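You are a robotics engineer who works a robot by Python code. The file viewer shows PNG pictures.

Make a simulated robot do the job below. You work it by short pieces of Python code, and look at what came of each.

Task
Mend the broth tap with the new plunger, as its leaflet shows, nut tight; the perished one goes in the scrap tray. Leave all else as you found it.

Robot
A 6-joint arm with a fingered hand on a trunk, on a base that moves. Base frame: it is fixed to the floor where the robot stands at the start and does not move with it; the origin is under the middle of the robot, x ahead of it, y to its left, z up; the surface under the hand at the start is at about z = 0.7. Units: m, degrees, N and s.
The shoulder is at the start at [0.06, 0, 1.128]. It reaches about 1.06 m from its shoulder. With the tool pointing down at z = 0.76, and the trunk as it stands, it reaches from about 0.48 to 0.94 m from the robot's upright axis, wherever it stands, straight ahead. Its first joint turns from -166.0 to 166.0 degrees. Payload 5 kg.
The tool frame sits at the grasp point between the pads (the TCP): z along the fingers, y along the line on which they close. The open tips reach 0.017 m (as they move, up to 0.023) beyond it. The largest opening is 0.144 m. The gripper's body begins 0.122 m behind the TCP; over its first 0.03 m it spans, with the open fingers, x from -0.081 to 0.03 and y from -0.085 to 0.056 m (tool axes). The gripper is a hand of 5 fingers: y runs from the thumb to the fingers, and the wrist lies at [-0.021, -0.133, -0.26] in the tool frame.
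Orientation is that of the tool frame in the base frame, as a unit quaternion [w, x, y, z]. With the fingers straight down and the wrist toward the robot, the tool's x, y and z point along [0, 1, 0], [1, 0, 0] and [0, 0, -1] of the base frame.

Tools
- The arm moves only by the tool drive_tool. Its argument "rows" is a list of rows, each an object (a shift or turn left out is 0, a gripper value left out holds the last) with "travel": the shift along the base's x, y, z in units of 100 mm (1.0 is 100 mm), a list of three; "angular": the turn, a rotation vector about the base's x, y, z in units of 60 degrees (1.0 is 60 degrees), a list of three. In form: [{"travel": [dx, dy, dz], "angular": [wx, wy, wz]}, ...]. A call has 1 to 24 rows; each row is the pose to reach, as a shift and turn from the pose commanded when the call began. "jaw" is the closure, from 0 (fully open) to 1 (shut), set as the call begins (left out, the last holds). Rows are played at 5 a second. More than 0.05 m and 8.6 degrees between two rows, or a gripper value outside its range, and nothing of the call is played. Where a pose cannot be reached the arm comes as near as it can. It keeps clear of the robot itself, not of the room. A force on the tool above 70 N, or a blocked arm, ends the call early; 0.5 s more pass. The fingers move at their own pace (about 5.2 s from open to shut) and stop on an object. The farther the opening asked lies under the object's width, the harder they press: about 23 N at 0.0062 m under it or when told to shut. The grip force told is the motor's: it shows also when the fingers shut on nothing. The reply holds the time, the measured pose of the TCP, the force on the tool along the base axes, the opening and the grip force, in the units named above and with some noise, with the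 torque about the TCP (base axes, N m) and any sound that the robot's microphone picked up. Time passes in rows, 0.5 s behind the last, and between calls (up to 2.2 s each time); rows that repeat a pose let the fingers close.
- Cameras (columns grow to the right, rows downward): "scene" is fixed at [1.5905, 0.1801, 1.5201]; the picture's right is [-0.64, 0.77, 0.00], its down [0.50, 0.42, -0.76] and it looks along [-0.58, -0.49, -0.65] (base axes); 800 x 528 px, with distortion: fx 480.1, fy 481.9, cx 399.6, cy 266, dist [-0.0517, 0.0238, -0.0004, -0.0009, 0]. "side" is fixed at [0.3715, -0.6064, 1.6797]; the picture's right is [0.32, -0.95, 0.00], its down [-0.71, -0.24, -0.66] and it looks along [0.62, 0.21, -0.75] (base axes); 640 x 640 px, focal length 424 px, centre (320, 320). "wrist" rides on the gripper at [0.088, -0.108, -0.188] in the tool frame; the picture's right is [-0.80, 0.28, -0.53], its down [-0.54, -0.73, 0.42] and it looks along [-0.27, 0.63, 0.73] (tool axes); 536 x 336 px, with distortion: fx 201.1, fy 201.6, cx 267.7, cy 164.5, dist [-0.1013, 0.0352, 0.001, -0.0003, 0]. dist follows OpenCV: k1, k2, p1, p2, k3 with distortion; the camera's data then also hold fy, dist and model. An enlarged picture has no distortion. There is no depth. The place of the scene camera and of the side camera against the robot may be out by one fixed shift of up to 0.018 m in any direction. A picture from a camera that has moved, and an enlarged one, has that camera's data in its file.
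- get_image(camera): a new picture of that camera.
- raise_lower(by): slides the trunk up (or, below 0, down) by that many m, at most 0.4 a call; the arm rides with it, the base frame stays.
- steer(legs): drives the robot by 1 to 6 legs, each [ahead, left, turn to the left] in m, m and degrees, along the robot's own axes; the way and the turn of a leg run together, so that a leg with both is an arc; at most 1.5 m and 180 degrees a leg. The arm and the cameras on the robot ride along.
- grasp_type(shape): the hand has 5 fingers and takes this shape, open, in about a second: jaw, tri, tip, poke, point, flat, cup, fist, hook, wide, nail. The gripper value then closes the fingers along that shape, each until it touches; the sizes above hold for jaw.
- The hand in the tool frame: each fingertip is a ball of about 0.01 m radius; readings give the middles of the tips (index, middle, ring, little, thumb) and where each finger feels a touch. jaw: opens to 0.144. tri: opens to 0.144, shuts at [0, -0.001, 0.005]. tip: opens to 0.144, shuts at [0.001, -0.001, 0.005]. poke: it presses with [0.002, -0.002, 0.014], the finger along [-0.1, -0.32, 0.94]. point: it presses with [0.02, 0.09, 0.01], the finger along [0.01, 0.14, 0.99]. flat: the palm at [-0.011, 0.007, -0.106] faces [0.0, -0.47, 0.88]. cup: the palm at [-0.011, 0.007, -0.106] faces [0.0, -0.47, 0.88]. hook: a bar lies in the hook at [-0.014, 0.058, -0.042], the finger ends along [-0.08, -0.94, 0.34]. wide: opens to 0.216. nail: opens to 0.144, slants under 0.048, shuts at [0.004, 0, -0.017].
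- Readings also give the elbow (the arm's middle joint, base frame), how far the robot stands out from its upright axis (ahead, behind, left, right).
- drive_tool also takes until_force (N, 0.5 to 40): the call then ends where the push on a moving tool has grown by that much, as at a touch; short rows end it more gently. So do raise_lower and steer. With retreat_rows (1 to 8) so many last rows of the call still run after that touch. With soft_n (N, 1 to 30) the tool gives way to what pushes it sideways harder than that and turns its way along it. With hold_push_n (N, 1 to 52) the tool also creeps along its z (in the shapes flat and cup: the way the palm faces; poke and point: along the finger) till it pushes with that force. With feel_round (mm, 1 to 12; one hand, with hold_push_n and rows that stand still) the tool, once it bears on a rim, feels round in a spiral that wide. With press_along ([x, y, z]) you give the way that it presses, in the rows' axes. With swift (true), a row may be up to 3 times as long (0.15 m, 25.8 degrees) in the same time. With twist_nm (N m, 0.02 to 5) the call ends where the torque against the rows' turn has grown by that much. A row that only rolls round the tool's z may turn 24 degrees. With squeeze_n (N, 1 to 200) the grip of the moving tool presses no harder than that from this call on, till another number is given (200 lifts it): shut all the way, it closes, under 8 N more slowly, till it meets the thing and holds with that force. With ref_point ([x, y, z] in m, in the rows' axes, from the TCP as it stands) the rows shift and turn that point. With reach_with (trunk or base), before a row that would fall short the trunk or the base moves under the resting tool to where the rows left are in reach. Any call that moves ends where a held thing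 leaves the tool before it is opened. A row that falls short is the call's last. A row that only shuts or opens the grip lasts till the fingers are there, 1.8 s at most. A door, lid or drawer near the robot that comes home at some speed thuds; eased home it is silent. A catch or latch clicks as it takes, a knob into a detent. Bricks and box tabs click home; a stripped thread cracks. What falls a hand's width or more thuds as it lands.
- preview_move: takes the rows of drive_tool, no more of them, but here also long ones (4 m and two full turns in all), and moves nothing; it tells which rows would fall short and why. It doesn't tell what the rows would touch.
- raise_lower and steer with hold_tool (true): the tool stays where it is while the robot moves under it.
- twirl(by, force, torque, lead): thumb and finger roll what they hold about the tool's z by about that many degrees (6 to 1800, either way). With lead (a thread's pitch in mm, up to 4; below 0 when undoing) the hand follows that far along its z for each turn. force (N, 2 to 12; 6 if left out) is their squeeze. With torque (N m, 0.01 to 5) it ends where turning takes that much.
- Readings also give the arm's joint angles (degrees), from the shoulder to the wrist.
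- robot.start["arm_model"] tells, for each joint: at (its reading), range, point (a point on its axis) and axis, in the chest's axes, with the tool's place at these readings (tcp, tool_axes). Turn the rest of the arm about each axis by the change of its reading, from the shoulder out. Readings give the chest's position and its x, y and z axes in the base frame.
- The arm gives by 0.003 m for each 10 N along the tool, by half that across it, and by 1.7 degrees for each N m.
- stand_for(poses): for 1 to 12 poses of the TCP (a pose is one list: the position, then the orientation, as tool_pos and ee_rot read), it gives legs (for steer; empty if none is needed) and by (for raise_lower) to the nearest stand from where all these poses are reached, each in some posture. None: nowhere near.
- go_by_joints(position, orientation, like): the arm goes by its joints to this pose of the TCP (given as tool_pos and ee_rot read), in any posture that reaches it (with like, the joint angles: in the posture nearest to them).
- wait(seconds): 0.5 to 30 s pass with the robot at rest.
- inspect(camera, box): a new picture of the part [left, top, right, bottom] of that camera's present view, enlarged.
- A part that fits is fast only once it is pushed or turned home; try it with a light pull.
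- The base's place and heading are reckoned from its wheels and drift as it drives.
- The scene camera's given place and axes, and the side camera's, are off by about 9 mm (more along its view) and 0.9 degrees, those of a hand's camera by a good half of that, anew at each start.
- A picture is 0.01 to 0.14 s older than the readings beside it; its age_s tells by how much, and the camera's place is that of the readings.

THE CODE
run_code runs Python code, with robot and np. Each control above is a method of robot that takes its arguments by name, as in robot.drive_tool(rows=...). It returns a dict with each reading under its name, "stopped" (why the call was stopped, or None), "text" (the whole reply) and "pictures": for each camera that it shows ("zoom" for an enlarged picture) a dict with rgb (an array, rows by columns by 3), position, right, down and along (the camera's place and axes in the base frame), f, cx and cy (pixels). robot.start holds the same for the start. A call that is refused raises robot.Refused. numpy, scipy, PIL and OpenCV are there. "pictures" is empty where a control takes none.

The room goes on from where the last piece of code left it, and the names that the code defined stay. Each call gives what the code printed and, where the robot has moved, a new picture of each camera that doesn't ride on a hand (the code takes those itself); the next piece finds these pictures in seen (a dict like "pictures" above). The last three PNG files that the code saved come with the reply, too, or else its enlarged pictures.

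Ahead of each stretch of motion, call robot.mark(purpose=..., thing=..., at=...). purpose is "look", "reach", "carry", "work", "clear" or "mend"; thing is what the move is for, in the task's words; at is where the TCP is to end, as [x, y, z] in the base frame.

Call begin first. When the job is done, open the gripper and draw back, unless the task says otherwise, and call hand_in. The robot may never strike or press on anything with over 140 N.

Request:
begin()

```text
The code runs in /workdir/runs/start0.
t: 0.0
tool_pos: [0.385, -0.3339, 0.8935]
ee_rot: [0.0, 0.707, 0.707, 0.001]
contact_force: [0.3, 0.0, -0.3]
torque: [0.0, 0.01, 0.01]
width: 0.144
grip_force: 0.0
shape: jaw
fingertips: [[0.0092, 0.0809, 0.0052], [-0.0161, 0.0817, 0.0067], [-0.0387, 0.0835, 0.0], [-0.0609, 0.0795, -0.0267], [-0.0001, -0.083, 0.0035]]
joint angles: [61.7, 14.7, 0.0, 128.7, 54.3, 41.5, -127.0]
elbow: [0.1244, -0.1126, 1.4575]
trunk travel left (down, up): [-0.537, 0.053]
robot x, y, heading: [0.0005, -0.0049, 0.1]
stands out: [0.492, 0.319, 0.319, 0.423]
chest position: [-0.0004, -0.0011, 1.1279]
chest axes: [[1.0, 0.0, -0.0003], [0.0, 1.0, 0.0006], [0.0003, -0.0006, 1.0]]
at 0 s; pictures: scene, side
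```

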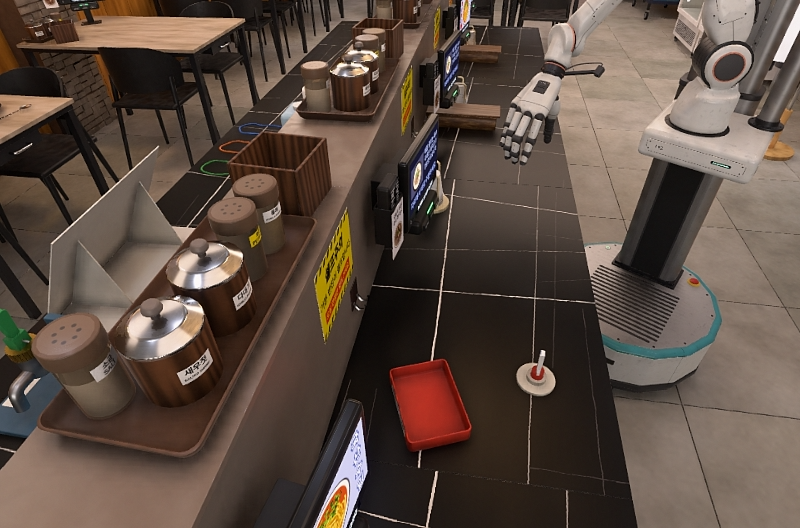

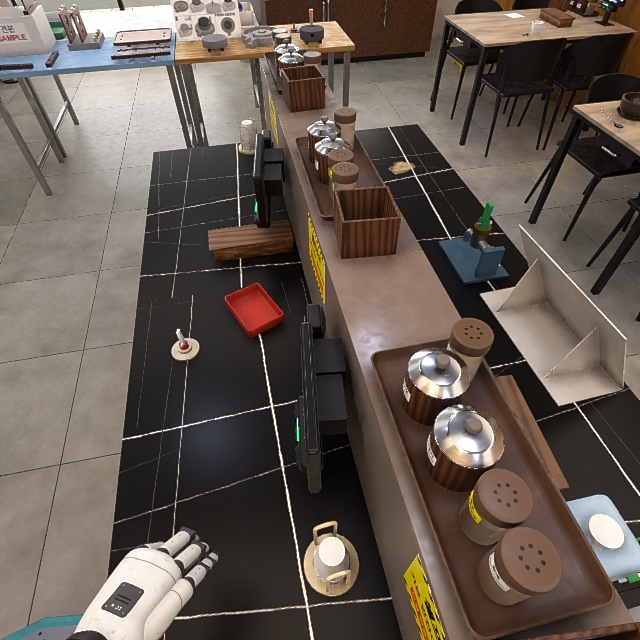

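```python
print(robot.start.keys())
for k,v in robot.start.items():
    if k not in ('pictures',): print(k, v)
for k,p in robot.start['pictures'].items():
    print(k, {a:b for a,b in p.items() if a!='rgb'})
from PIL import Image
def save(p,name):
    Image.fromarray(p['rgb']).save(name)
r=robot.inspect(camera='side',box=[400,160,640,400]); save(r['pictures']['zoom'],'a.png')
r=robot.inspect(camera='scene',box=[0,130,260,460]); save(r['pictures']['zoom'],'b.png')
r=robot.get_image(camera='wrist'); save(r['pictures']['wrist'],'c.png')
```

```text
dict_keys(['stopped', 'text', 't', 'tool_pos', 'ee_rot', 'contact_force', 'torque', 'width', 'grip_force', 'shape', 'fingertips', 'joint angles', 'elbow', 'trunk travel left (down, up)', 'robot x, y, heading', 'stands out', 'chest position', 'chest axes', 'pictures', 'arm_model'])
stopped None
text t: 0.0
tool_pos: [0.385, -0.3339, 0.8935]
ee_rot: [0.0, 0.707, 0.707, 0.001]
contact_force: [0.3, 0.0, -0.3]
torque: [0.0, 0.01, 0.01]
width: 0.144
grip_force: 0.0
shape: jaw
fingertips: [[0.0092, 0.0809, 0.0052], [-0.0161, 0.0817, 0.0067], [-0.0387, 0.0835, 0.0], [-0.0609, 0.0795, -0.0267], [-0.0001, -0.083, 0.0035]]
joint angles: [61.7, 14.7, 0.0, 128.7, 54.3, 41.5, -127.0]
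elbow: [0.1244, -0.1126, 1.4575]
trunk travel left (down, up): [-0.537, 0.053]
robot x, y, heading: [0.0005, -0.0049, 0.1]
stands out: [0.492, 0.319, 0.319, 0.423]
chest position: [-0.0004, -0.0011, 1.1279]
chest axes: [[1.0, 0.0, -0.0003], [0.0, 1.0, 0.0006], [0.0003, -0.0006, 1.0]]
t 0.0
tool_pos [0.385, -0.3339, 0.8935]
ee_rot [0.0, 0.707, 0.707, 0.001]
contact_force [0.3, 0.0, -0.3]
torque [0.0, 0.01, 0.01]
width 0.144
grip_force 0.0
shape jaw
fingertips [[0.0092, 0.0809, 0.0052], [-0.0161, 0.0817, 0.0067], [-0.0387, 0.0835, 0.0], [-0.0609, 0.0795, -0.0267], [-0.0001, -0.083, 0.0035]]
joint angles [61.7, 14.7, 0.0, 128.7, 54.3, 41.5, -127.0]
elbow [0.1244, -0.1126, 1.4575]
trunk travel left (down, up) [-0.537, 0.053]
robot x, y, heading [0.0005, -0.0049, 0.1]
stands out [0.492, 0.319, 0.319, 0.423]
chest position [-0.0004, -0.0011, 1.1279]
chest axes [[1.0, 0.0, -0.0003], [0.0, 1.0, 0.0006], [0.0003, -0.0006, 1.0]]
arm_model {'at': [61.73, 14.73, 0.0, 128.72, 54.31, 41.54, -126.96], 'range': [[-164.0, 164.0], [-84.0, 118.0], [0.0, 0.0], [2.0, 147.0], [-164.0, 164.0], [-164.0, 164.0], [-172.0, 172.0]], 'point': [[0.0597, 0.0006, -0.1714], [0.0597, 0.0007, 0.0003], [0.0724, -0.023, 0.1029], [0.1201, -0.1117, 0.3325], [0.1721, -0.2083, 0.2504], [0.2508, -0.3547, 0.0264], [0.293, -0.3547, -0.0295]], 'axis': [[0.0003, -0.0006, -1.0], [0.8807, 0.4737, 0.0], [0.0, 0.0, 0.0], [0.8807, 0.4737, 0.0], [0.2823, -0.5249, -0.803], [0.8536, -0.5206, 0.0175], [0.602, -0.0005, -0.7985]], 'slides': [False, False, False, False, False, False, False], 'tcp': [0.3842, -0.3336, -0.2338], 'tool_axes': [[0.0, 1.0, -0.0006], [1.0, 0.0, 0.0003], [0.0003, -0.0006, -1.0]]}
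scene {'position': array([1.5905, 0.1801, 1.5201]), 'right': array([-0.6434,  0.7655,  0.    ]), 'down': array([ 0.4951,  0.4161, -0.7627]), 'along': array([-0.5839, -0.4907, -0.6468]), 'f': 480.1, 'cx': 399.6, 'cy': 266.0, 'fy': 481.9, 'dist': array([-0.0517,  0.0238, -0.0004, -0.0009,  0.    ]), 'model': 'radial', 'age_s': 0.085}
wrist {'position': array([ 0.2763, -0.2461,  1.0801]), 'right': array([ 0.2842, -0.7964,  0.5338]), 'down': array([-0.7251, -0.5428, -0.4238]), 'along': array([ 0.6273, -0.2667, -0.7318]), 'f': 201.1, 'cx': 267.7, 'cy': 164.5, 'fy': 201.6, 'dist': array([-0.1013,  0.0352,  0.001 , -0.0003,  0.    ]), 'model': 'radial', 'age_s': 0.097}
side {'position': array([ 0.3715, -0.6064,  1.6797]), 'right': array([ 0.3226, -0.9465,  0.    ]), 'down': array([-0.7115, -0.2425, -0.6595]), 'along': array([ 0.6243,  0.2128, -0.7517]), 'f': 423.9, 'cx': 320.0, 'cy': 320.0, 'age_s': 0.092}
at 0 s; pictures: a.png, b.png, c.png
```

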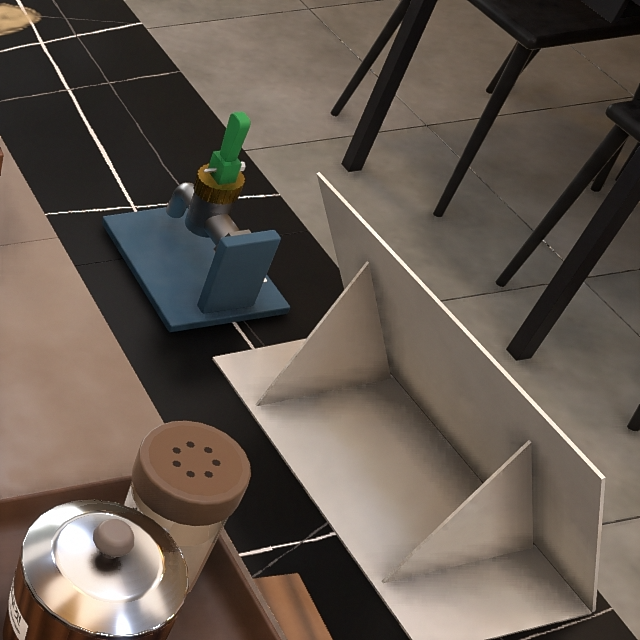

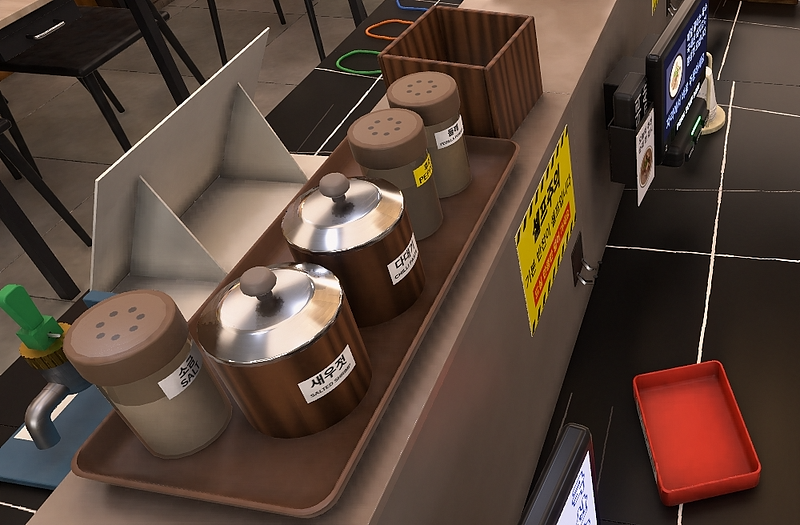

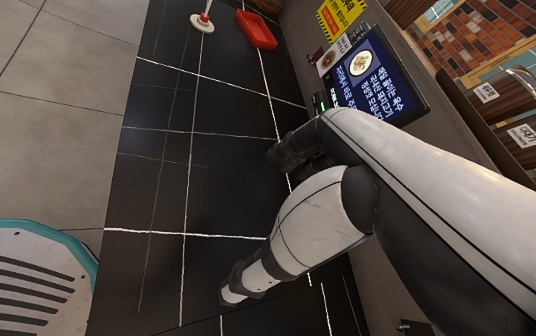

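```python
import cv2
from PIL import Image, ImageDraw
def proj(p,X):
    X=np.asarray(X,float); d=X-p['position']
    x=d@p['right']; y=d@p['down']; z=d@p['along']
    z=np.where(z>1e-4,z,np.nan)
    x=x/z;y=y/z
    if 'dist' in p and p['dist'] is not None:
        k1,k2,p1,p2,k3=p['dist']; r2=x*x+y*y
        s=1+k1*r2+k2*r2**2+k3*r2**3
        x,y=x*s+2*p1*x*y+p2*(r2+2*x*x), y*s+p1*(r2+2*y*y)+2*p2*x*y
    return np.stack([p['cx']+p['f']*x,p['cy']+p.get('fy',p['f'])*y],-1)
def ray(p,u,v):
    x=(u-p['cx'])/p['f'];y=(v-p['cy'])/p.get('fy',p['f'])
    if 'dist' in p and p['dist'] is not None:
        K=np.array([[p['f'],0,p['cx']],[0,p.get('fy',p['f']),p['cy']],[0,0,1]])
        x,y=cv2.undistortPointsIter(np.array([[[u,v]]],float),K,np.array(p['dist']),None,None,(3,100,1e-9))[0,0]
    d=p['along']+x*p['right']+y*p['down']
    return np.array(p['position']),d/np.linalg.norm(d)
def onz(p,u,v,z):
    o,d=ray(p,u,v); return o+d*(z-o[2])/d[2]
def tri(*obs):
    A=np.zeros((3,3));b=np.zeros(3);R=[ray(*o) for o in obs]
    for o,d in R:
        M=np.eye(3)-np.outer(d,d);A+=M;b+=M@o
    X=np.linalg.solve(A,b)
    return X,[float(np.linalg.norm(np.cross(X-o,d))) for o,d in R]
def ortho(p,z,xr,yr,res,grid=0.5):
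    xs=np.arange(xr[1],xr[0],-res);ys=np.arange(yr[1],yr[0],-res)
    X,Y=np.meshgrid(xs,ys,indexing='ij')
    uv=proj(p,np.stack([X,Y,np.full_like(X,z)],-1)); uv=np.nan_to_num(uv,nan=-10).astype(np.float32)
    im=cv2.remap(p['rgb'],uv[...,0],uv[...,1],cv2.INTER_LINEAR)
    im=np.ascontiguousarray(im)
    for x in np.arange(np.ceil(xr[0]/grid)*grid,xr[1],grid):
        r=int((xr[1]-x)/res); cv2.line(im,(0,r),(im.shape[1],r),(0,200,255),1); cv2.putText(im,'x%.2f'%x,(2,r-2),0,0.4,(255,255,0),1)
    for y in np.arange(np.ceil(yr[0]/grid)*grid,yr[1],grid):
        c=int((yr[1]-y)/res); cv2.line(im,(c,0),(c,im.shape[0]),(0,200,255),1); cv2.putText(im,'y%.2f'%y,(c+2,12),0,0.4,(255,255,0),1)
    return im
S0=robot.start['pictures']
a=ortho(S0['side'],0.7,(-1.5,3.5),(-2.5,1.5),0.006);b=ortho(S0['scene'],0.7,(-1.5,3.5),(-2.5,1.5),0.006)
Image.fromarray(np.hstack([a,b])).save('a.png')
a=ortho(S0['side'],0.0,(-3,5),(-4,2.5),0.01);b=ortho(S0['scene'],0.0,(-3,5),(-4,2.5),0.01)
Image.fromarray(np.hstack([a,b])).save('b.png')
print(tri((S0['side'],184,350),(S0['scene'],535,380)))
print(tri((S0['side'],489,204),(S0['scene'],4,312)))
```

```text
(array([0.94868584, 0.00727312, 0.69967939]), [0.0007893471733961668, 0.0007893471733962771])
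(array([ 1.59995294, -0.72967535,  0.93033257]), [0.008764068461812895, 0.008764068461812498])
at 0 s; pictures: a.png, b.png
```

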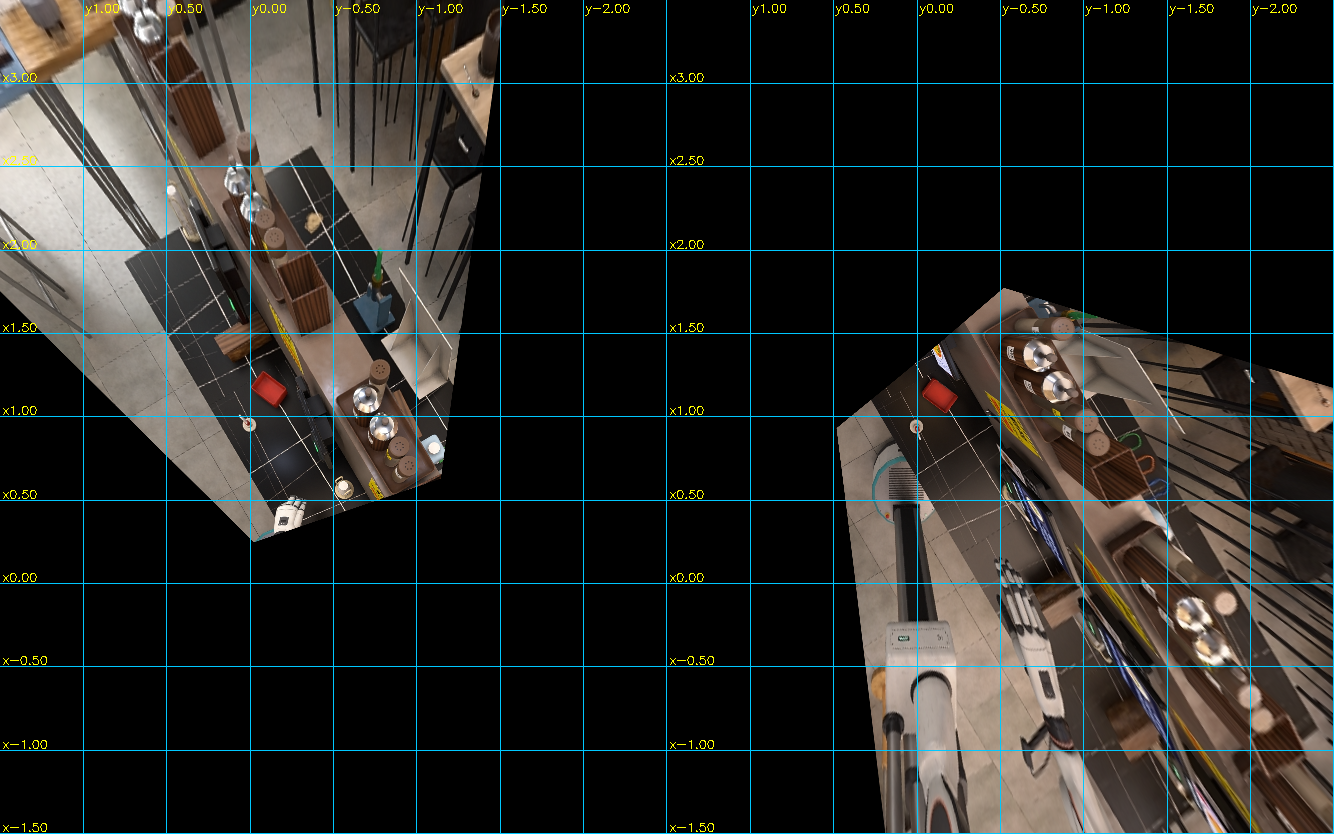

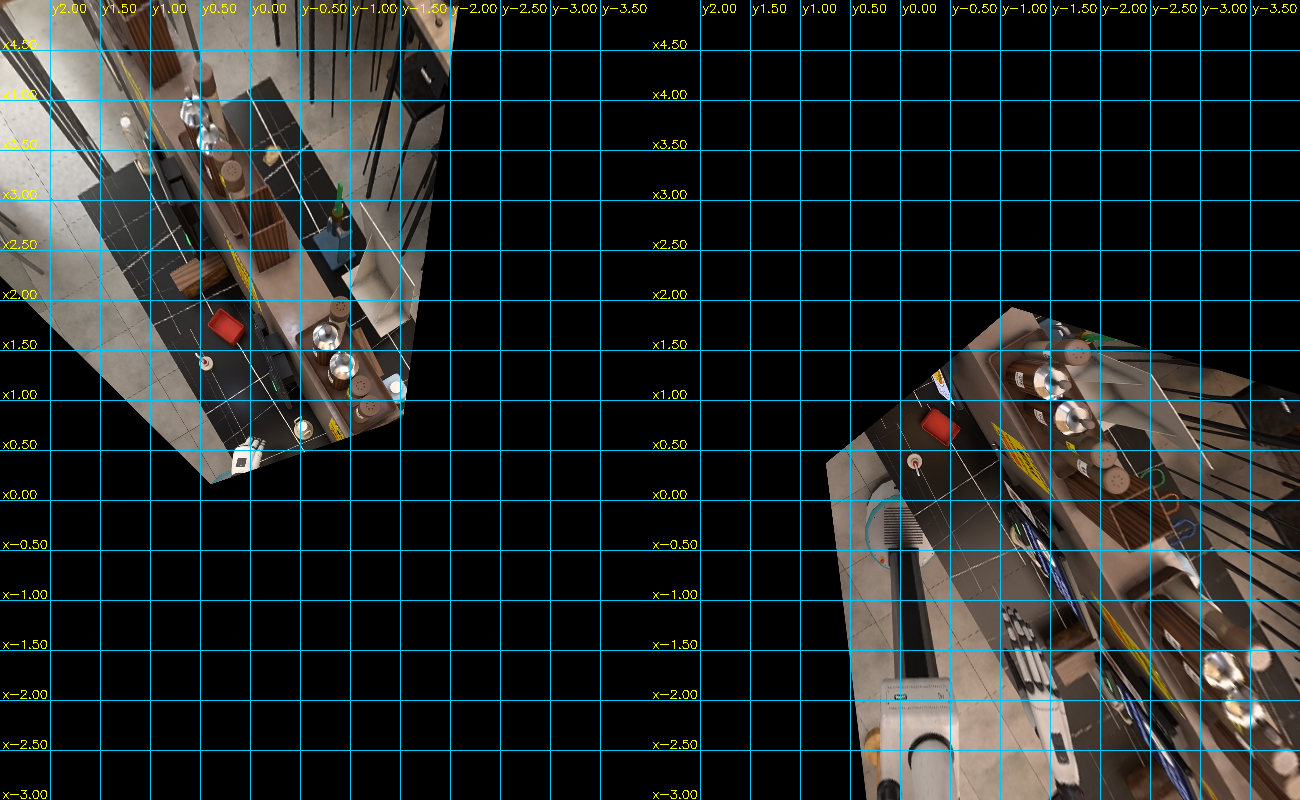

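```python
def zoom(cam,box,name=None):
    r=robot.inspect(camera=cam,box=[int(b) for b in box]); p=r['pictures']['zoom']
    if name: save(p,name)
    return p
zt_side=zoom('side',[440,190,540,290],'a.png')
zp_scene=zoom('scene',[476,330,596,410],'b.png')
zt_scene=zoom('scene',[0,300,130,440],'c.png')
for z in (zt_side,zp_scene,zt_scene): print({a:b for a,b in z.items() if a!='rgb'},z['rgb'].shape)
```

```text
{'position': array([ 0.3715, -0.6064,  1.6797]), 'right': array([ 0.3226, -0.9465,  0.    ]), 'down': array([-0.7115, -0.2425, -0.6595]), 'along': array([ 0.6243,  0.2128, -0.7517]), 'f': 2713.2, 'cx': -768.0, 'cy': 832.0, 'age_s': 0.092} (640, 640, 3)
{'position': array([1.5905, 0.1801, 1.5201]), 'right': array([-0.6434,  0.7655,  0.    ]), 'down': array([ 0.4951,  0.4161, -0.7627]), 'along': array([-0.5839, -0.4907, -0.6468]), 'f': 3092.9, 'cx': -488.3, 'cy': -412.1, 'age_s': 0.085} (525, 800, 3)
{'position': array([1.5905, 0.1801, 1.5201]), 'right': array([-0.6434,  0.7655,  0.    ]), 'down': array([ 0.4951,  0.4161, -0.7627]), 'along': array([-0.5839, -0.4907, -0.6468]), 'f': 1753.8, 'cx': 1522.9, 'cy': -125.9, 'age_s': 0.085} (525, 800, 3)
at 0 s; pictures: a.png, b.png, c.png
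```

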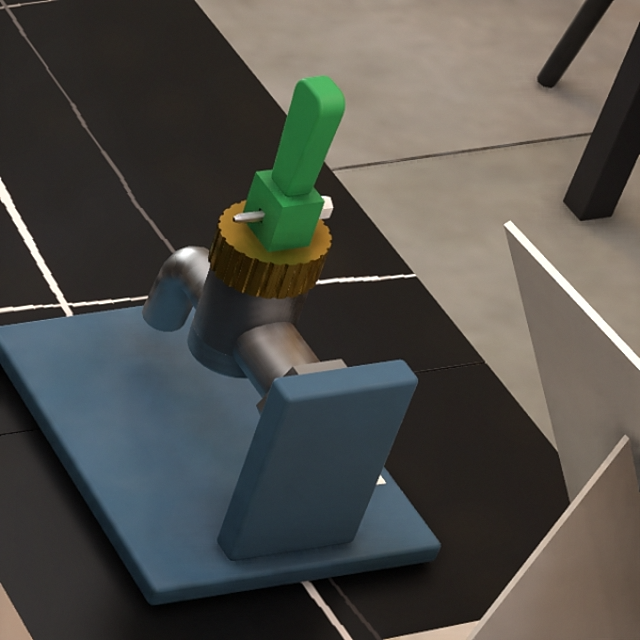

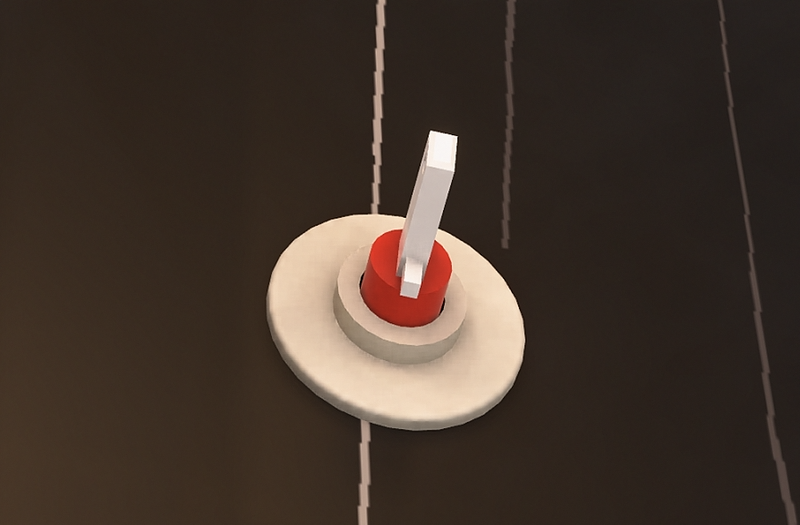

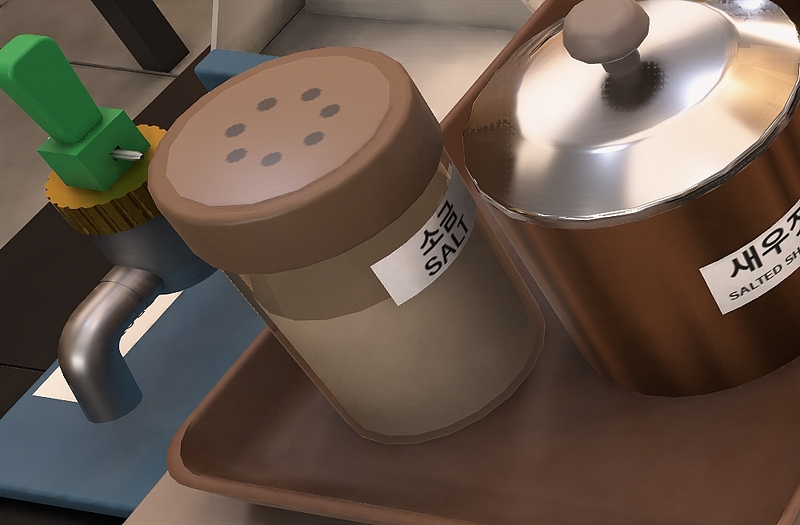

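```python
z1=zoom('side',[0,0,260,260],'a.png')
z2=zoom('side',[220,0,480,260],'b.png')
z3=zoom('side',[340,0,640,300],'c.png')
```

```text
at 0 s; pictures: a.png, b.png, c.png
```

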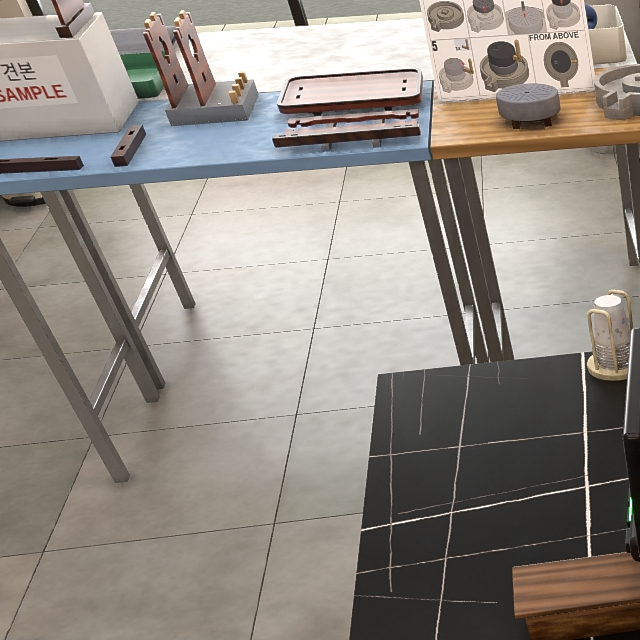

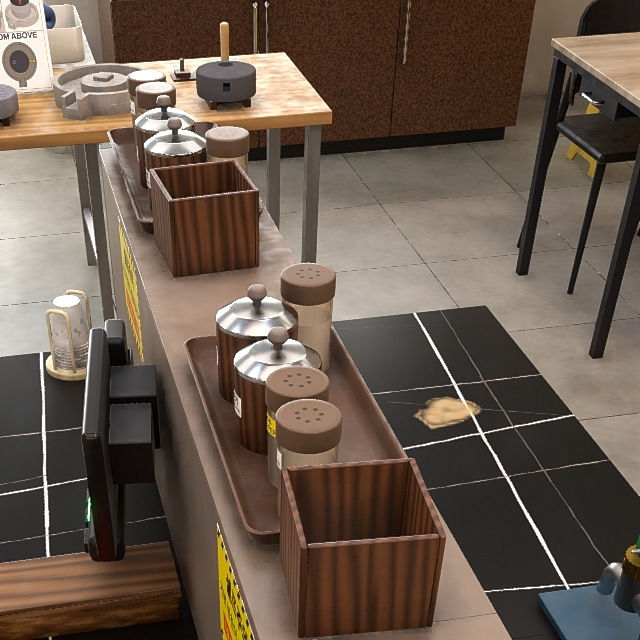

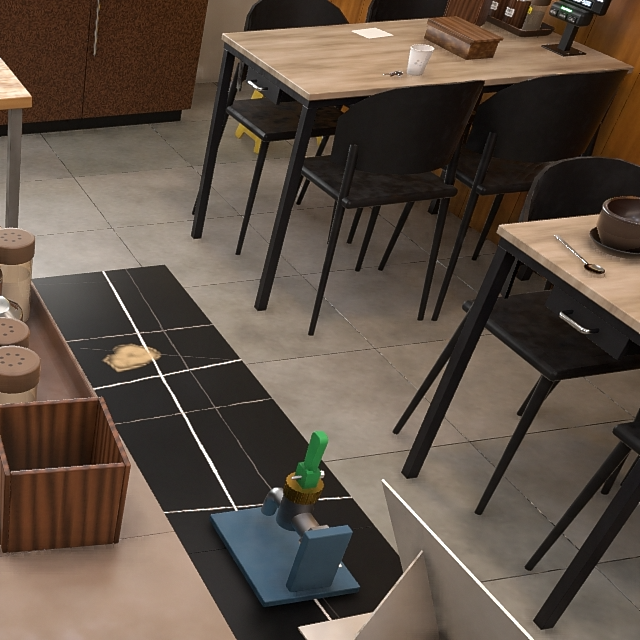

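```python
z4=zoom('scene',[0,0,400,264],'a.png')
z5=zoom('scene',[400,0,800,264],'b.png')
z6=zoom('scene',[480,200,800,420],'c.png')
```

```text
at 0 s; pictures: a.png, b.png, c.png
```

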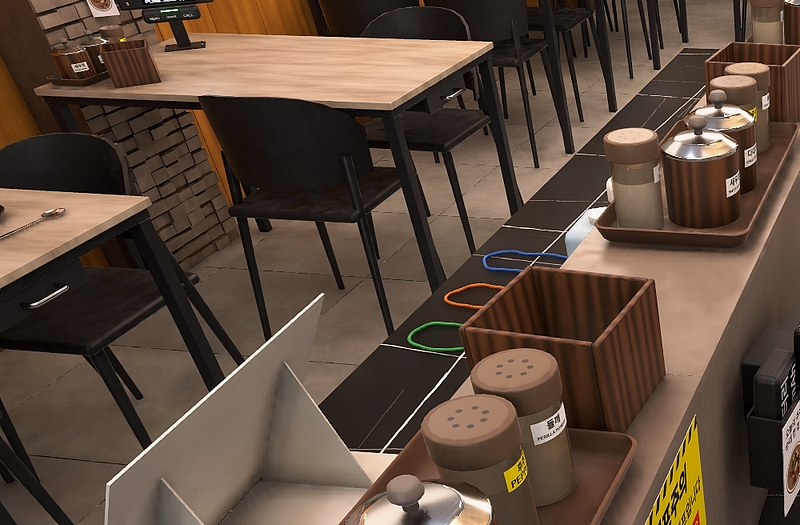

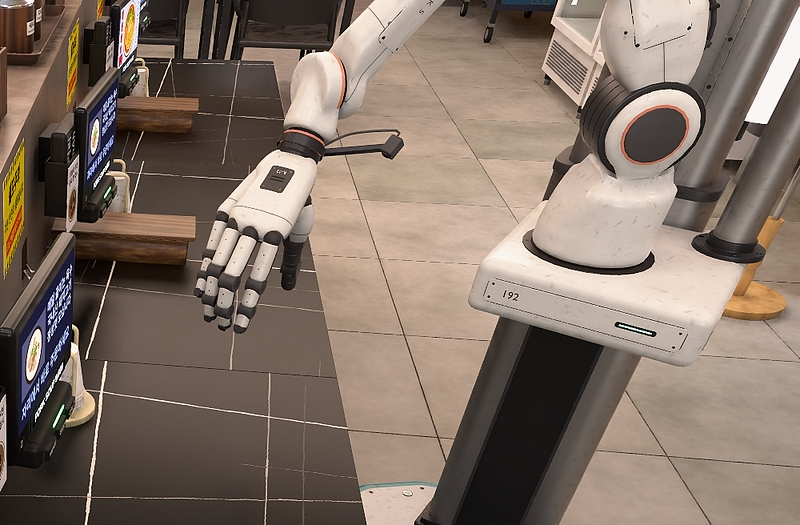

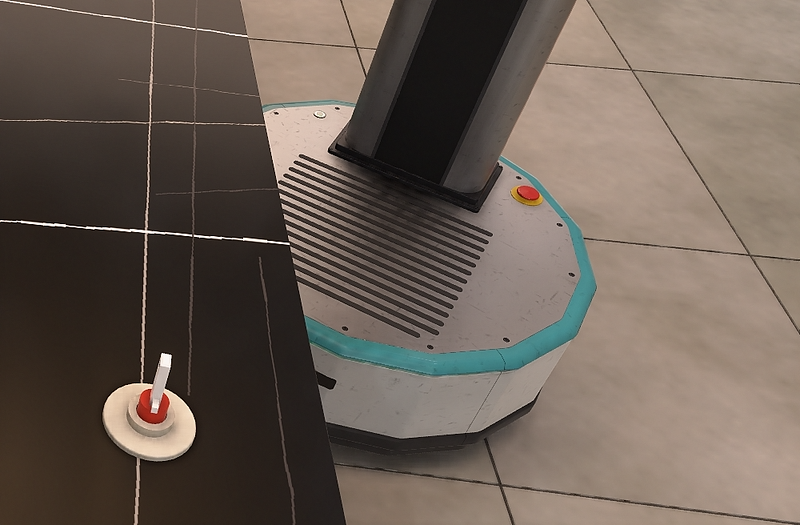

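```python
sd=S0['side'];sc=S0['scene']
H=0.695
c1=onz(z1,378,374,H); c0=onz(sd,106,570,H); c2=onz(z2,485,306,H)
print(c0,c1,c2, np.degrees(np.arctan2(*(c1-c0)[[1,0]])), np.degrees(np.arctan2(*(c1-c2)[[1,0]])))
e0=onz(sc,638,527,H);e1=onz(sc,538,28,H);print(e0,e1,np.degrees(np.arctan2(*(e0-e1)[[1,0]])))
TH=np.radians(30.5)
U=np.array([np.cos(TH),np.sin(TH),0]);V=np.array([-np.sin(TH),np.cos(TH),0]);Z=np.array([0,0,1.])
def uv(X): return np.round([np.dot(X,U),np.dot(X,V),X[2]],3)
pts={'c0':c0,'c1':c1,'c2':c2,'e0':e0,'e1':e1,'far edge':onz(z3,350,497,H),'far edge2':onz(z4,320,408,H),'far edge3':onz(z4,682,49,H),
'blue leg L':onz(z1,121,481,0),'blue leg L2':onz(z1,152,401,0),'blue top R':onz(z1,431,149,0.75),'blue top L':onz(z1,0,182,0.75),'wood top R':onz(z2,332,111,0.75),'wood top R back':onz(z2,286,53,0.75),
'wood top R.7':onz(z2,332,111,0.7),'wood top R.85':onz(z2,332,111,0.85),
't1 leg a':onz(z3,196,238,0),'t1 leg b':onz(z3,261,309,0),'t1 top':onz(z3,308,95,0.73),'ch1':onz(z3,311,334,0),'ch2':onz(z3,396,433,0),'t2 leg a':onz(z3,409,477,0),'t2 top':onz(z3,498,227,0.73),'t2 leg b':onz(z3,541,628,0),'ch2b':onz(z3,479,513,0),
'cab':onz(z3,180,122,0),'cab2':onz(z2,270,158,0),
't2 top s':onz(z4,150,198,0.73),'t3 top':onz(z4,392,104,0.73),'t3 top b':onz(z4,493,43,0.73),
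'plunger':np.array([0.9487,0.0073,0.7]),'tray':onz(sd,254,309,0.71),'tapbase1':onz(zt_side,150,597,0.705),'tapbase2':onz(zt_side,440,548,0.705),'board1':onz(sd,481,293,H),'board2':onz(sd,623,389,H),'board3':onz(sd,558,406,H)}
for k,X in pts.items(): print(k,np.round(X,3),uv(X))
```

```text
[ 0.40760624 -0.13365843  0.695     ] [1.93765218 0.76057446 0.695     ] [ 2.63161042 -0.36831539  0.695     ] 30.304081986566406 121.58013434764372
[1.09945309 0.280008   0.695     ] [-1.59236996 -1.30141238  0.695     ] 30.433829741297977
c0 [ 0.408 -0.134  0.695] [ 0.283 -0.322  0.695]
c1 [1.938 0.761 0.695] [ 2.056 -0.328  0.695]
c2 [ 2.632 -0.368  0.695] [ 2.081 -1.653  0.695]
e0 [1.099 0.28  0.695] [ 1.089 -0.317  0.695]
e1 [-1.592 -1.301  0.695] [-2.033 -0.313  0.695]
far edge [ 1.826 -0.843  0.695] [ 1.145 -1.654  0.695]
far edge2 [ 1.111 -1.229  0.695] [ 0.334 -1.623  0.695]
far edge3 [-0.865 -2.407  0.695] [-1.967 -1.635  0.695]
blue leg L [2.26 2.07 0.  ] [2.998 0.636 0.   ]
blue leg L2 [2.661 2.305 0.   ] [3.463 0.635 0.   ]
blue top R [2.908 1.223 0.75 ] [ 3.126 -0.422  0.75 ]
blue top L [2.372 2.085 0.75 ] [3.102 0.593 0.75 ]
wood top R [3.563 0.232 0.75 ] [ 3.188 -1.608  0.75 ]
wood top R back [4.052 0.518 0.75 ] [ 3.754 -1.61   0.75 ]
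wood top R.7 [3.734 0.277 0.7  ] [ 3.358 -1.657  0.7  ]
wood top R.85 [3.22  0.142 0.85 ] [ 2.846 -1.512  0.85 ]
t1 leg a [ 4.534 -0.283  0.   ] [ 3.763 -2.545  0.   ]
t1 leg b [ 3.97  -0.623 -0.   ] [ 3.104 -2.552 -0.   ]
t1 top [ 3.933 -0.597  0.73 ] [ 3.086 -2.51   0.73 ]
ch1 [ 3.832 -0.822  0.   ] [ 2.885 -2.653  0.   ]
ch2 [ 3.253 -1.135  0.   ] [ 2.227 -2.629  0.   ]
t2 leg a [ 3.016 -1.178  0.   ] [ 2.001 -2.546  0.   ]
t2 top [ 3.034 -1.129  0.73 ] [ 2.041 -2.513  0.73 ]
t2 leg b [ 2.438 -1.511 -0.   ] [ 1.333 -2.539 -0.   ]
ch2b [ 2.896 -1.376  0.   ] [ 1.797 -2.656  0.   ]
cab [5.981 0.031 0.   ] [ 5.169 -3.009  0.   ]
cab2 [5.41  0.996 0.   ] [ 5.167 -1.887  0.   ]
t2 top s [ 0.935 -2.273  0.73 ] [-0.348 -2.433  0.73 ]
t3 top [ 0.196 -2.488  0.73 ] [-1.094 -2.243  0.73 ]
t3 top b [-0.405 -2.845  0.73 ] [-1.793 -2.246  0.73 ]
plunger [0.949 0.007 0.7  ] [ 0.821 -0.475  0.7  ]
tray [ 1.154 -0.123  0.71 ] [ 0.932 -0.691  0.71 ]
tapbase1 [ 1.487 -0.728  0.705] [ 0.912 -1.382  0.705]
tapbase2 [ 1.574 -0.868  0.705] [ 0.916 -1.547  0.705]
board1 [ 1.471 -0.788  0.695] [ 0.867 -1.426  0.695]
board2 [ 1.219 -1.183  0.695] [ 0.45  -1.638  0.695]
board3 [ 1.107 -1.015  0.695] [ 0.438 -1.437  0.695]
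at 0 s; pictures: none, as the robot has not moved
```

```python
from scipy.spatial.transform import Rotation as Rot
from scipy.optimize import least_squares
AM=robot.start['arm_model']
AT=np.array(AM['at']);PT=np.array(AM['point']);AX=np.array(AM['axis']);RG=np.array(AM['range'])
def fk(q,allp=False):
    R=np.eye(3);t=np.zeros(3);P=[]
    for i in range(7):
        P.append(R@PT[i]+t)
        if i==2: continue
        Ri=Rot.from_rotvec(AX[i]/np.linalg.norm(AX[i])*np.radians(q[i]-AT[i])).as_matrix()
        t=t+R@(PT[i]-Ri@PT[i]);R=R@Ri
    p=R@np.array(AM['tcp'])+t;Rt=R@np.array(AM['tool_axes']).T
    return (p,Rt,P) if allp else (p,Rt)
IDX=[0,1,3,4,5,6]
def ik(p,R,q0):
    q0=np.array(q0,float)
    def f(x):
        q=np.zeros(7);q[IDX]=x;pp,RR=fk(q)
        return np.r_[(pp-p)*5,Rot.from_matrix(RR@R.T).as_rotvec()]
    s=least_squares(f,np.clip(q0[IDX],RG[IDX,0]+.01,RG[IDX,1]-.01),bounds=(RG[IDX,0],RG[IDX,1]),xtol=1e-8)
    q=np.zeros(7);q[IDX]=s.x
    return q,float(np.linalg.norm(s.fun))
def q2R(q): return Rot.from_quat([q[1],q[2],q[3],q[0]]).as_matrix()
def R2q(R):
    x,y,z,w=Rot.from_matrix(R).as_quat();return [float(w),float(x),float(y),float(z)]
def Rdown(psi):
    a=np.radians(psi);y=np.array([np.cos(a),np.sin(a),0]);z=np.array([0,0,-1.]);return np.stack([np.cross(y,z),y,z],1)
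print(fk([0,0,0,0,0,0,0],True))
for rad in (0.55,0.62,0.7,0.8):
  for dz in (-0.32,-0.2):
    q0,e=ik(np.array([rad,0,dz]),Rdown(0),[0,30,0,110,0,20,-90]);out=[]
    print(rad,dz,np.round(q0),round(e,3))
    for sg in (1,-1):
        q=q0
        for a in range(0,200,10):
            qn,e=ik(np.array([rad,0,dz]),Rdown(sg*a),q)
            if e>1e-3: break
            q=qn
        print('   ',sg*(a-10),np.round(q))
print('salt top',uv(tri((sd,472,331),(sc,69,333))[0]))
print('tray corner',uv(tri((sd,375,355),(sc,195,455))[0]))
print('divider end',uv(onz(z2,99,147,1.05)),uv(onz(z2,99,147,1.1)))
print('lever top',tri((zt_side,318,86),(zt_scene,25,45)))
X,e=tri((zt_side,234,218),(zt_scene,143,156));print('pin tip',X,uv(X),e)
X,e=tri((sd,520,225),(sc,48,243));print('board top',X,uv(X),e)
X,e=tri((sd,627,339),(sc,158,147));print('board top2',X,uv(X),e)
```

```text
(array([0.10965167, 0.02252632, 1.05230701]), array([[-1.60588061e-04, -7.98781594e-01,  6.01621275e-01],
       [ 1.00000002e+00,  2.02238787e-04,  5.35680088e-04],
       [-5.49670794e-04,  6.01621154e-01,  7.98781575e-01]]), [array([ 0.0597,  0.0006, -0.1714]), array([0.05967555, 0.00074696, 0.00029996]), array([0.05963189, 0.00076667, 0.10636475]), array([0.09874698, 0.00090549, 0.35401193]), array([0.05955665, 0.00101564, 0.4853134 ]), array([0.05949206, 0.00112397, 0.76424464]), array([0.05953499, 0.00117585, 0.83428495])])
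0.55 -0.32 [  4.  23.   0. 136.  -3. -19.   9.] 0.0
    180 [  -4.   50.    0.   84. -153. -100.   26.]
    -100 [-15.  38.   0. 108. 160. -69. -17.]
0.55 -0.2 [  4.   4.   0. 136.  36.   4. -40.] 0.0
    120 [  10.   34.    0.   92.   -2.   97. -171.]
    -90 [-16.  21.   0. 113. 161. -76. -29.]
0.62 -0.32 [  3.  29.   0. 124.  -7. -12.  11.] 0.0
    180 [  -4.   61.    0.   63. -147. -113.   32.]
    -100 [-13.  45.   0.  94. 163. -75. -21.]
0.62 -0.2 [  3.  14.   0. 124.  16.   7. -21.] 0.0
    120 [   9.   45.    0.   74.   -5.  105. -171.]
    -180 [  0.  52.   0.  61. -41. 130. 142.]
0.7 -0.32 [  2.  37.   0. 109. -27.  -4.  27.] 0.0
    140 [   5.   80.    0.   27. -112. -131.   82.]
    -160 [ -5.  82.   0.  24. -65. 142. 109.]
0.7 -0.2 [  2.  24.   0. 109.   5.  12. -13.] 0.0
    120 [   8.   61.    0.   45.  -13.  121. -172.]
    -150 [ -6.  67.   0.  35. -74. 147.  96.]
0.8 -0.32 [  2.  49.   0.  87.   7.   9. -13.] 0.0
    80 [  10.   76.    0.   35.   13.   88. -129.]
    -100 [-10.  78.   0.  31. -67. 104.  84.]
0.8 -0.2 [  2.  37.   0.  87.  -2.  22. -11.] 0.0
    80 [  10.   67.    0.   35.    8.   97. -127.]
    -100 [-10.  69.   0.  31. -73. 115.  74.]
salt top [ 0.836 -1.475  0.624]
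tray corner [ 0.949 -1.185  0.377]
divider end [ 2.058 -0.872  1.05 ] [ 1.895 -0.859  1.1  ]
lever top (array([ 1.60473824, -0.73240861,  0.93155693]), [0.006899682905657017, 0.006899682905656839])
pin tip [ 1.59513448 -0.71370693  0.8576808 ] [ 1.012 -1.425  0.858] [0.0068901048944050676, 0.006890104894404935]
board top [ 1.47521394 -0.81627951  0.96322196] [ 0.857 -1.452  0.963] [0.004184380655910566, 0.004184380655910856]
board top2 [ 1.12285953 -1.04424405  0.96052031] [ 0.437 -1.47   0.961] [0.00746278547658877, 0.00746278547658922]
at 0 s; pictures: none, as the robot has not moved
```

```python
THd=30.4;TH=np.radians(THd)
U=np.array([np.cos(TH),np.sin(TH),0]);V=np.array([-np.sin(TH),np.cos(TH),0])
def W(u,v,z=0): return u*U+v*V+z*Z
last=robot.start
def basepose(r=None):
    r=r or last; c=r['chest position'];a=r['chest axes'][0]
    return np.array([c[0],c[1],np.degrees(np.arctan2(a[1],a[0]))])
def legs_to(wps,start=None):
    # wps: (x,y,heading) in base frame
    cur=np.array(start if start is not None else basepose());L=[]
    for w in wps:
        dth=(w[2]-cur[2]+180)%360-180;t=np.radians(dth);h=np.radians(cur[2])+t/2
        d=np.array(w[:2])-cur[:2];k=1 if abs(t)<1e-6 else (t/2)/np.sin(t/2)
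        L.append([float(k*(d[0]*np.cos(h)+d[1]*np.sin(h))),float(k*(-d[0]*np.sin(h)+d[1]*np.cos(h))),float(dth)])
        cur=np.array(w,float)
    return L
def wp(u,v,h): X=W(u,v);return (X[0],X[1],h+THd)
def show(r,full=False):
    global last
    last=r
    if full: print(r['text'])
    else:
        skip=('fingertips','elbow','trunk travel','robot x','stands out','chest','shape','ee_rot')
        print(' | '.join(l for l in r['text'].split('\n') if not l.startswith(skip)))
    return r
L=legs_to([wp(1.15,0.10,-30.4),wp(2.27,0.10,-30.4),wp(2.51,-0.14,-48),wp(2.51,-1.55,-52)]);print(np.round(L,3))
robot.mark(purpose='reach',thing='broth tap',at=[float(x) for x in W(0.95,-1.8,0.893)])
show(robot.steer(legs=L),True);
```

```text
[[  0.942   0.669   0.   ]
 [  0.966   0.567   0.   ]
 [  0.339  -0.034 -17.6  ]
 [  1.08   -0.907  -4.   ]]
t: 19.5
tool_pos: [3.1095, -0.4687, 0.8933]
ee_rot: [-0.001, 0.826, 0.564, 0.0]
contact_force: [0.2, 0.5, 0.1]
torque: [-0.03, 0.01, 0.0]
width: 0.1439
grip_force: 0.1
shape: jaw
fingertips: [[0.0092, 0.0809, 0.0052], [-0.0161, 0.0817, 0.0067], [-0.0387, 0.0835, 0.0], [-0.0609, 0.0795, -0.0267], [-0.0001, -0.083, 0.0035]]
joint angles: [61.7, 14.8, 0.0, 128.7, 54.2, 41.6, -126.8]
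elbow: [2.9465, -0.1655, 1.4595]
trunk travel left (down, up): [-0.537, 0.053]
robot x, y, heading: [2.876, -0.013, -21.5]
stands out: [0.492, 0.319, 0.319, 0.423]
chest position: [2.875, -0.0171, 1.1265]
chest axes: [[0.9308, -0.3656, -0.0002], [0.3656, 0.9308, 0.0005], [0.0, -0.0006, 1.0]]
at 20 s; pictures: scene, side
```

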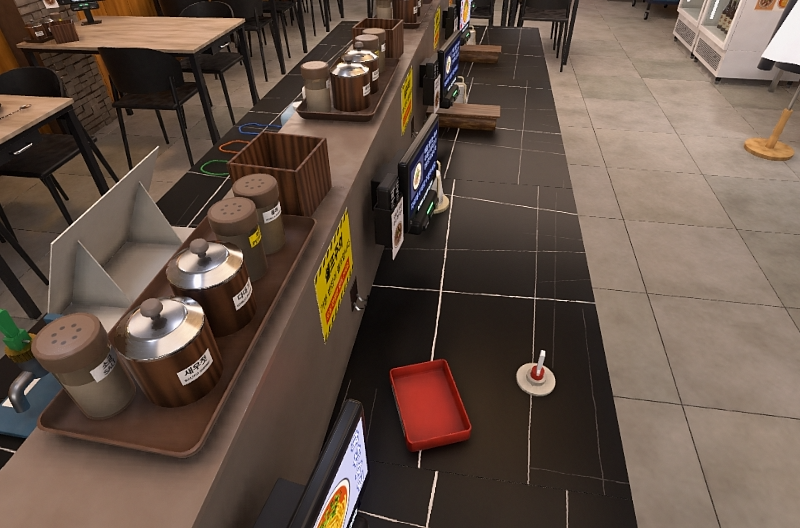

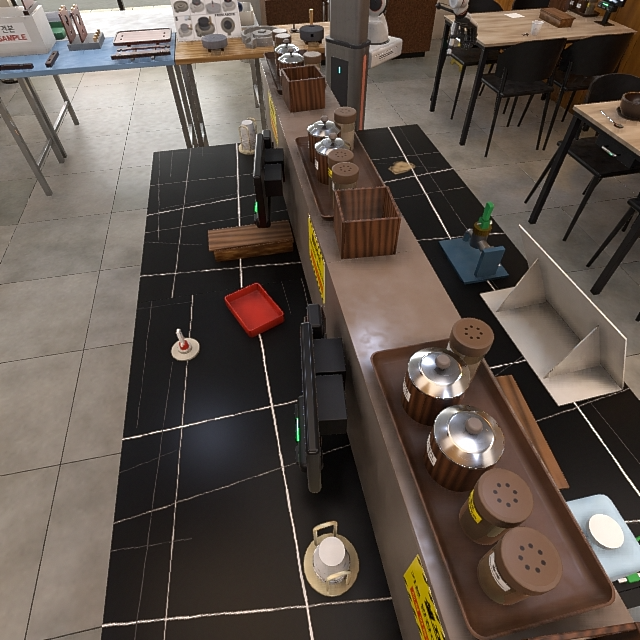

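```python
print(uv(np.array(last['chest position'])),basepose())
def wrist(name=None,scale=2):
    p=robot.get_image(camera='wrist')['pictures']['wrist']
    if name: Image.fromarray(p['rgb']).resize((536*scale,336*scale),Image.LANCZOS).save(name)
    return p
def tips(r=None):
    r=r or last;return np.array(r['tool_pos'])+np.array(r['fingertips'])@q2R(r['ee_rot']).T
def marks(p,Xs,name,col=(255,0,255),scale=1,rad=4):
    im=cv2.resize(np.ascontiguousarray(p['rgb']),None,fx=scale,fy=scale,interpolation=cv2.INTER_CUBIC)
    for a in proj(p,np.array(Xs)):
        if np.all(np.isfinite(a)): cv2.circle(im,(int(round((a[0]+.5)*scale-.5)),int(round((a[1]+.5)*scale-.5))),rad,col,1)
    Image.fromarray(im).save(name)
w1=wrist('a.png')
z=zoom('side',[320,0,480,160]);marks(z,tips(),'b.png')
```

```text
[ 2.471 -1.47   1.126] [ 2.87500000e+00 -1.71000000e-02 -2.14439273e+01]
at 20 s; pictures: a.png, b.png
```

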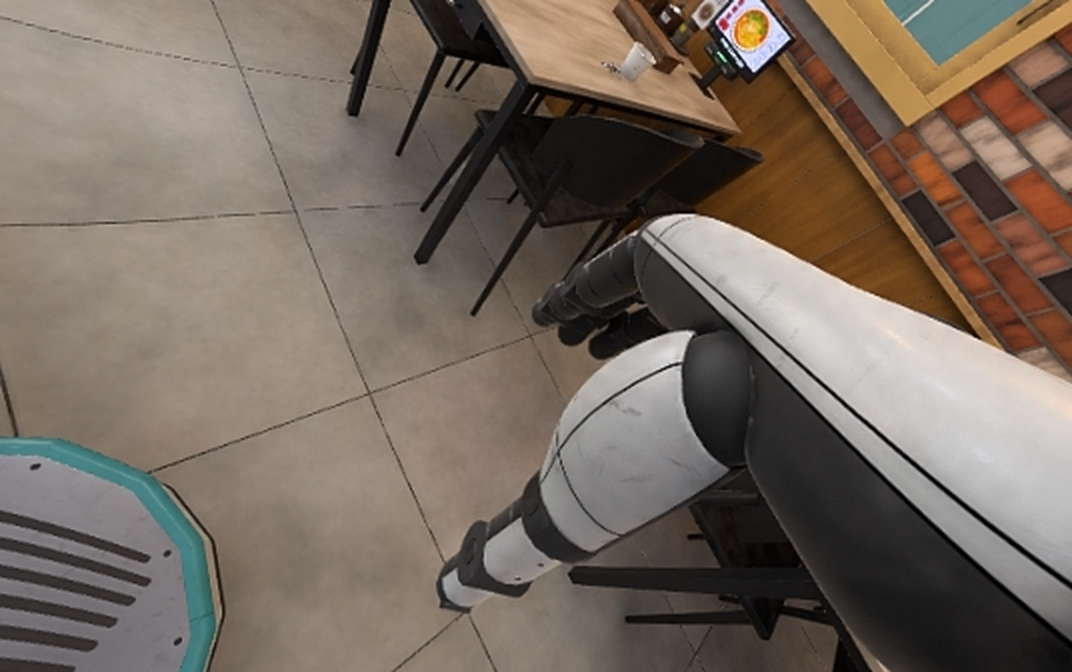

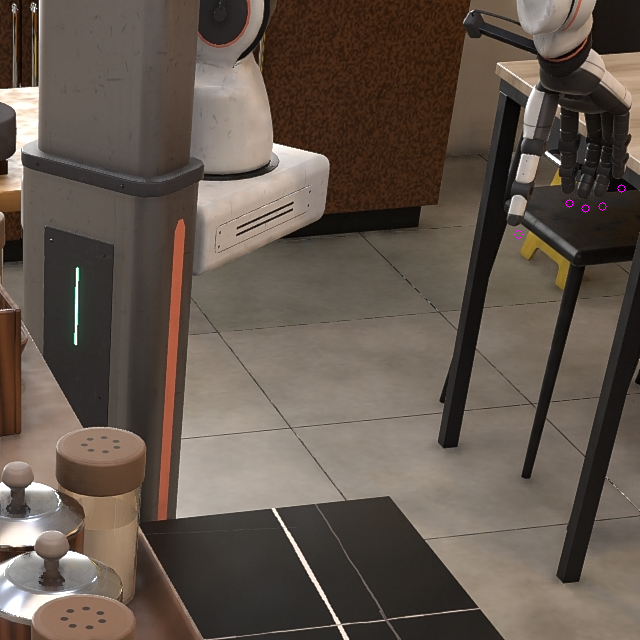

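```python
for k,(a,b) in {'t1a':(352,114),'t1b':(420,261),'ch1':(474,315),'t2a':(572,576),'ch2':(627,620),'tile':(370,393),'tile2':(296,211),'tile3':(468,613)}.items():
    print(k,uv(onz(w1,a/2,b/2,0)))
print('top',uv(onz(w1,530/2,80/2,0.73)))
zs=z
for k,(a,b) in {'tile':(289,428),'tile2':(217,331),'tile3':(440,312)}.items(): print(k,uv(onz(zs,a,b,0)))
```

```text
t1a [ 3.72  -2.482  0.   ]
t1b [ 3.056 -2.487  0.   ]
ch1 [ 2.824 -2.589  0.   ]
t2a [ 1.973 -2.491  0.   ]
ch2 [ 1.757 -2.595  0.   ]
tile [ 2.687 -2.174  0.   ]
tile2 [ 3.288 -2.168  0.   ]
tile3 [ 2.082 -2.177  0.   ]
top [ 3.007 -2.436  0.73 ]
tile [ 3.937 -2.21   0.   ]
tile2 [ 4.547 -2.213  0.   ]
tile3 [ 4.555 -2.827 -0.   ]
at 20 s; pictures: none, as the robot has not moved
```

```python
L=legs_to([wp(2.47,-1.63,-60),wp(2.05,-2.055,-150),wp(1.62,-2.055,-163),wp(1.2,-2.055,-174)]);print(np.round(L,3))
robot.mark(purpose='reach',thing='broth tap',at=[float(x) for x in W(0.8,-1.76,0.893)])
show(robot.steer(legs=L),True);print(uv(np.array(last['chest position'])),basepose())
w2=wrist('a.png')
```

```text
[[ 1.320e-01 -9.100e-02 -8.156e+00]
 [ 5.770e-01 -3.280e-01 -9.000e+01]
 [ 3.950e-01 -1.720e-01 -1.300e+01]
 [ 4.120e-01 -8.400e-02 -1.100e+01]]
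t: 29.2
tool_pos: [1.5658, -1.0608, 0.8932]
ee_rot: [0.0, 0.883, -0.47, 0.0]
contact_force: [0.7, -0.3, -0.4]
torque: [0.02, 0.01, 0.0]
width: 0.1439
grip_force: 0.1
shape: jaw
fingertips: [[0.0092, 0.0809, 0.0052], [-0.0161, 0.0817, 0.0067], [-0.0387, 0.0835, 0.0], [-0.0609, 0.0795, -0.0267], [-0.0001, -0.083, 0.0035]]
joint angles: [61.7, 14.7, 0.0, 128.7, 54.1, 41.6, -126.8]
elbow: [1.9096, -1.0985, 1.4604]
trunk travel left (down, up): [-0.537, 0.053]
robot x, y, heading: [2.0736, -1.1268, -145.9]
stands out: [0.492, 0.319, 0.319, 0.424]
chest position: [2.0704, -1.1234, 1.1292]
chest axes: [[-0.8285, -0.56, 0.0001], [0.56, -0.8285, 0.0005], [-0.0002, 0.0004, 1.0]]
cut short: leg 2
[ 1.217 -2.017  1.129] [   2.0704       -1.1234     -145.94443946]
at 29 s; pictures: scene, side, a.png
```

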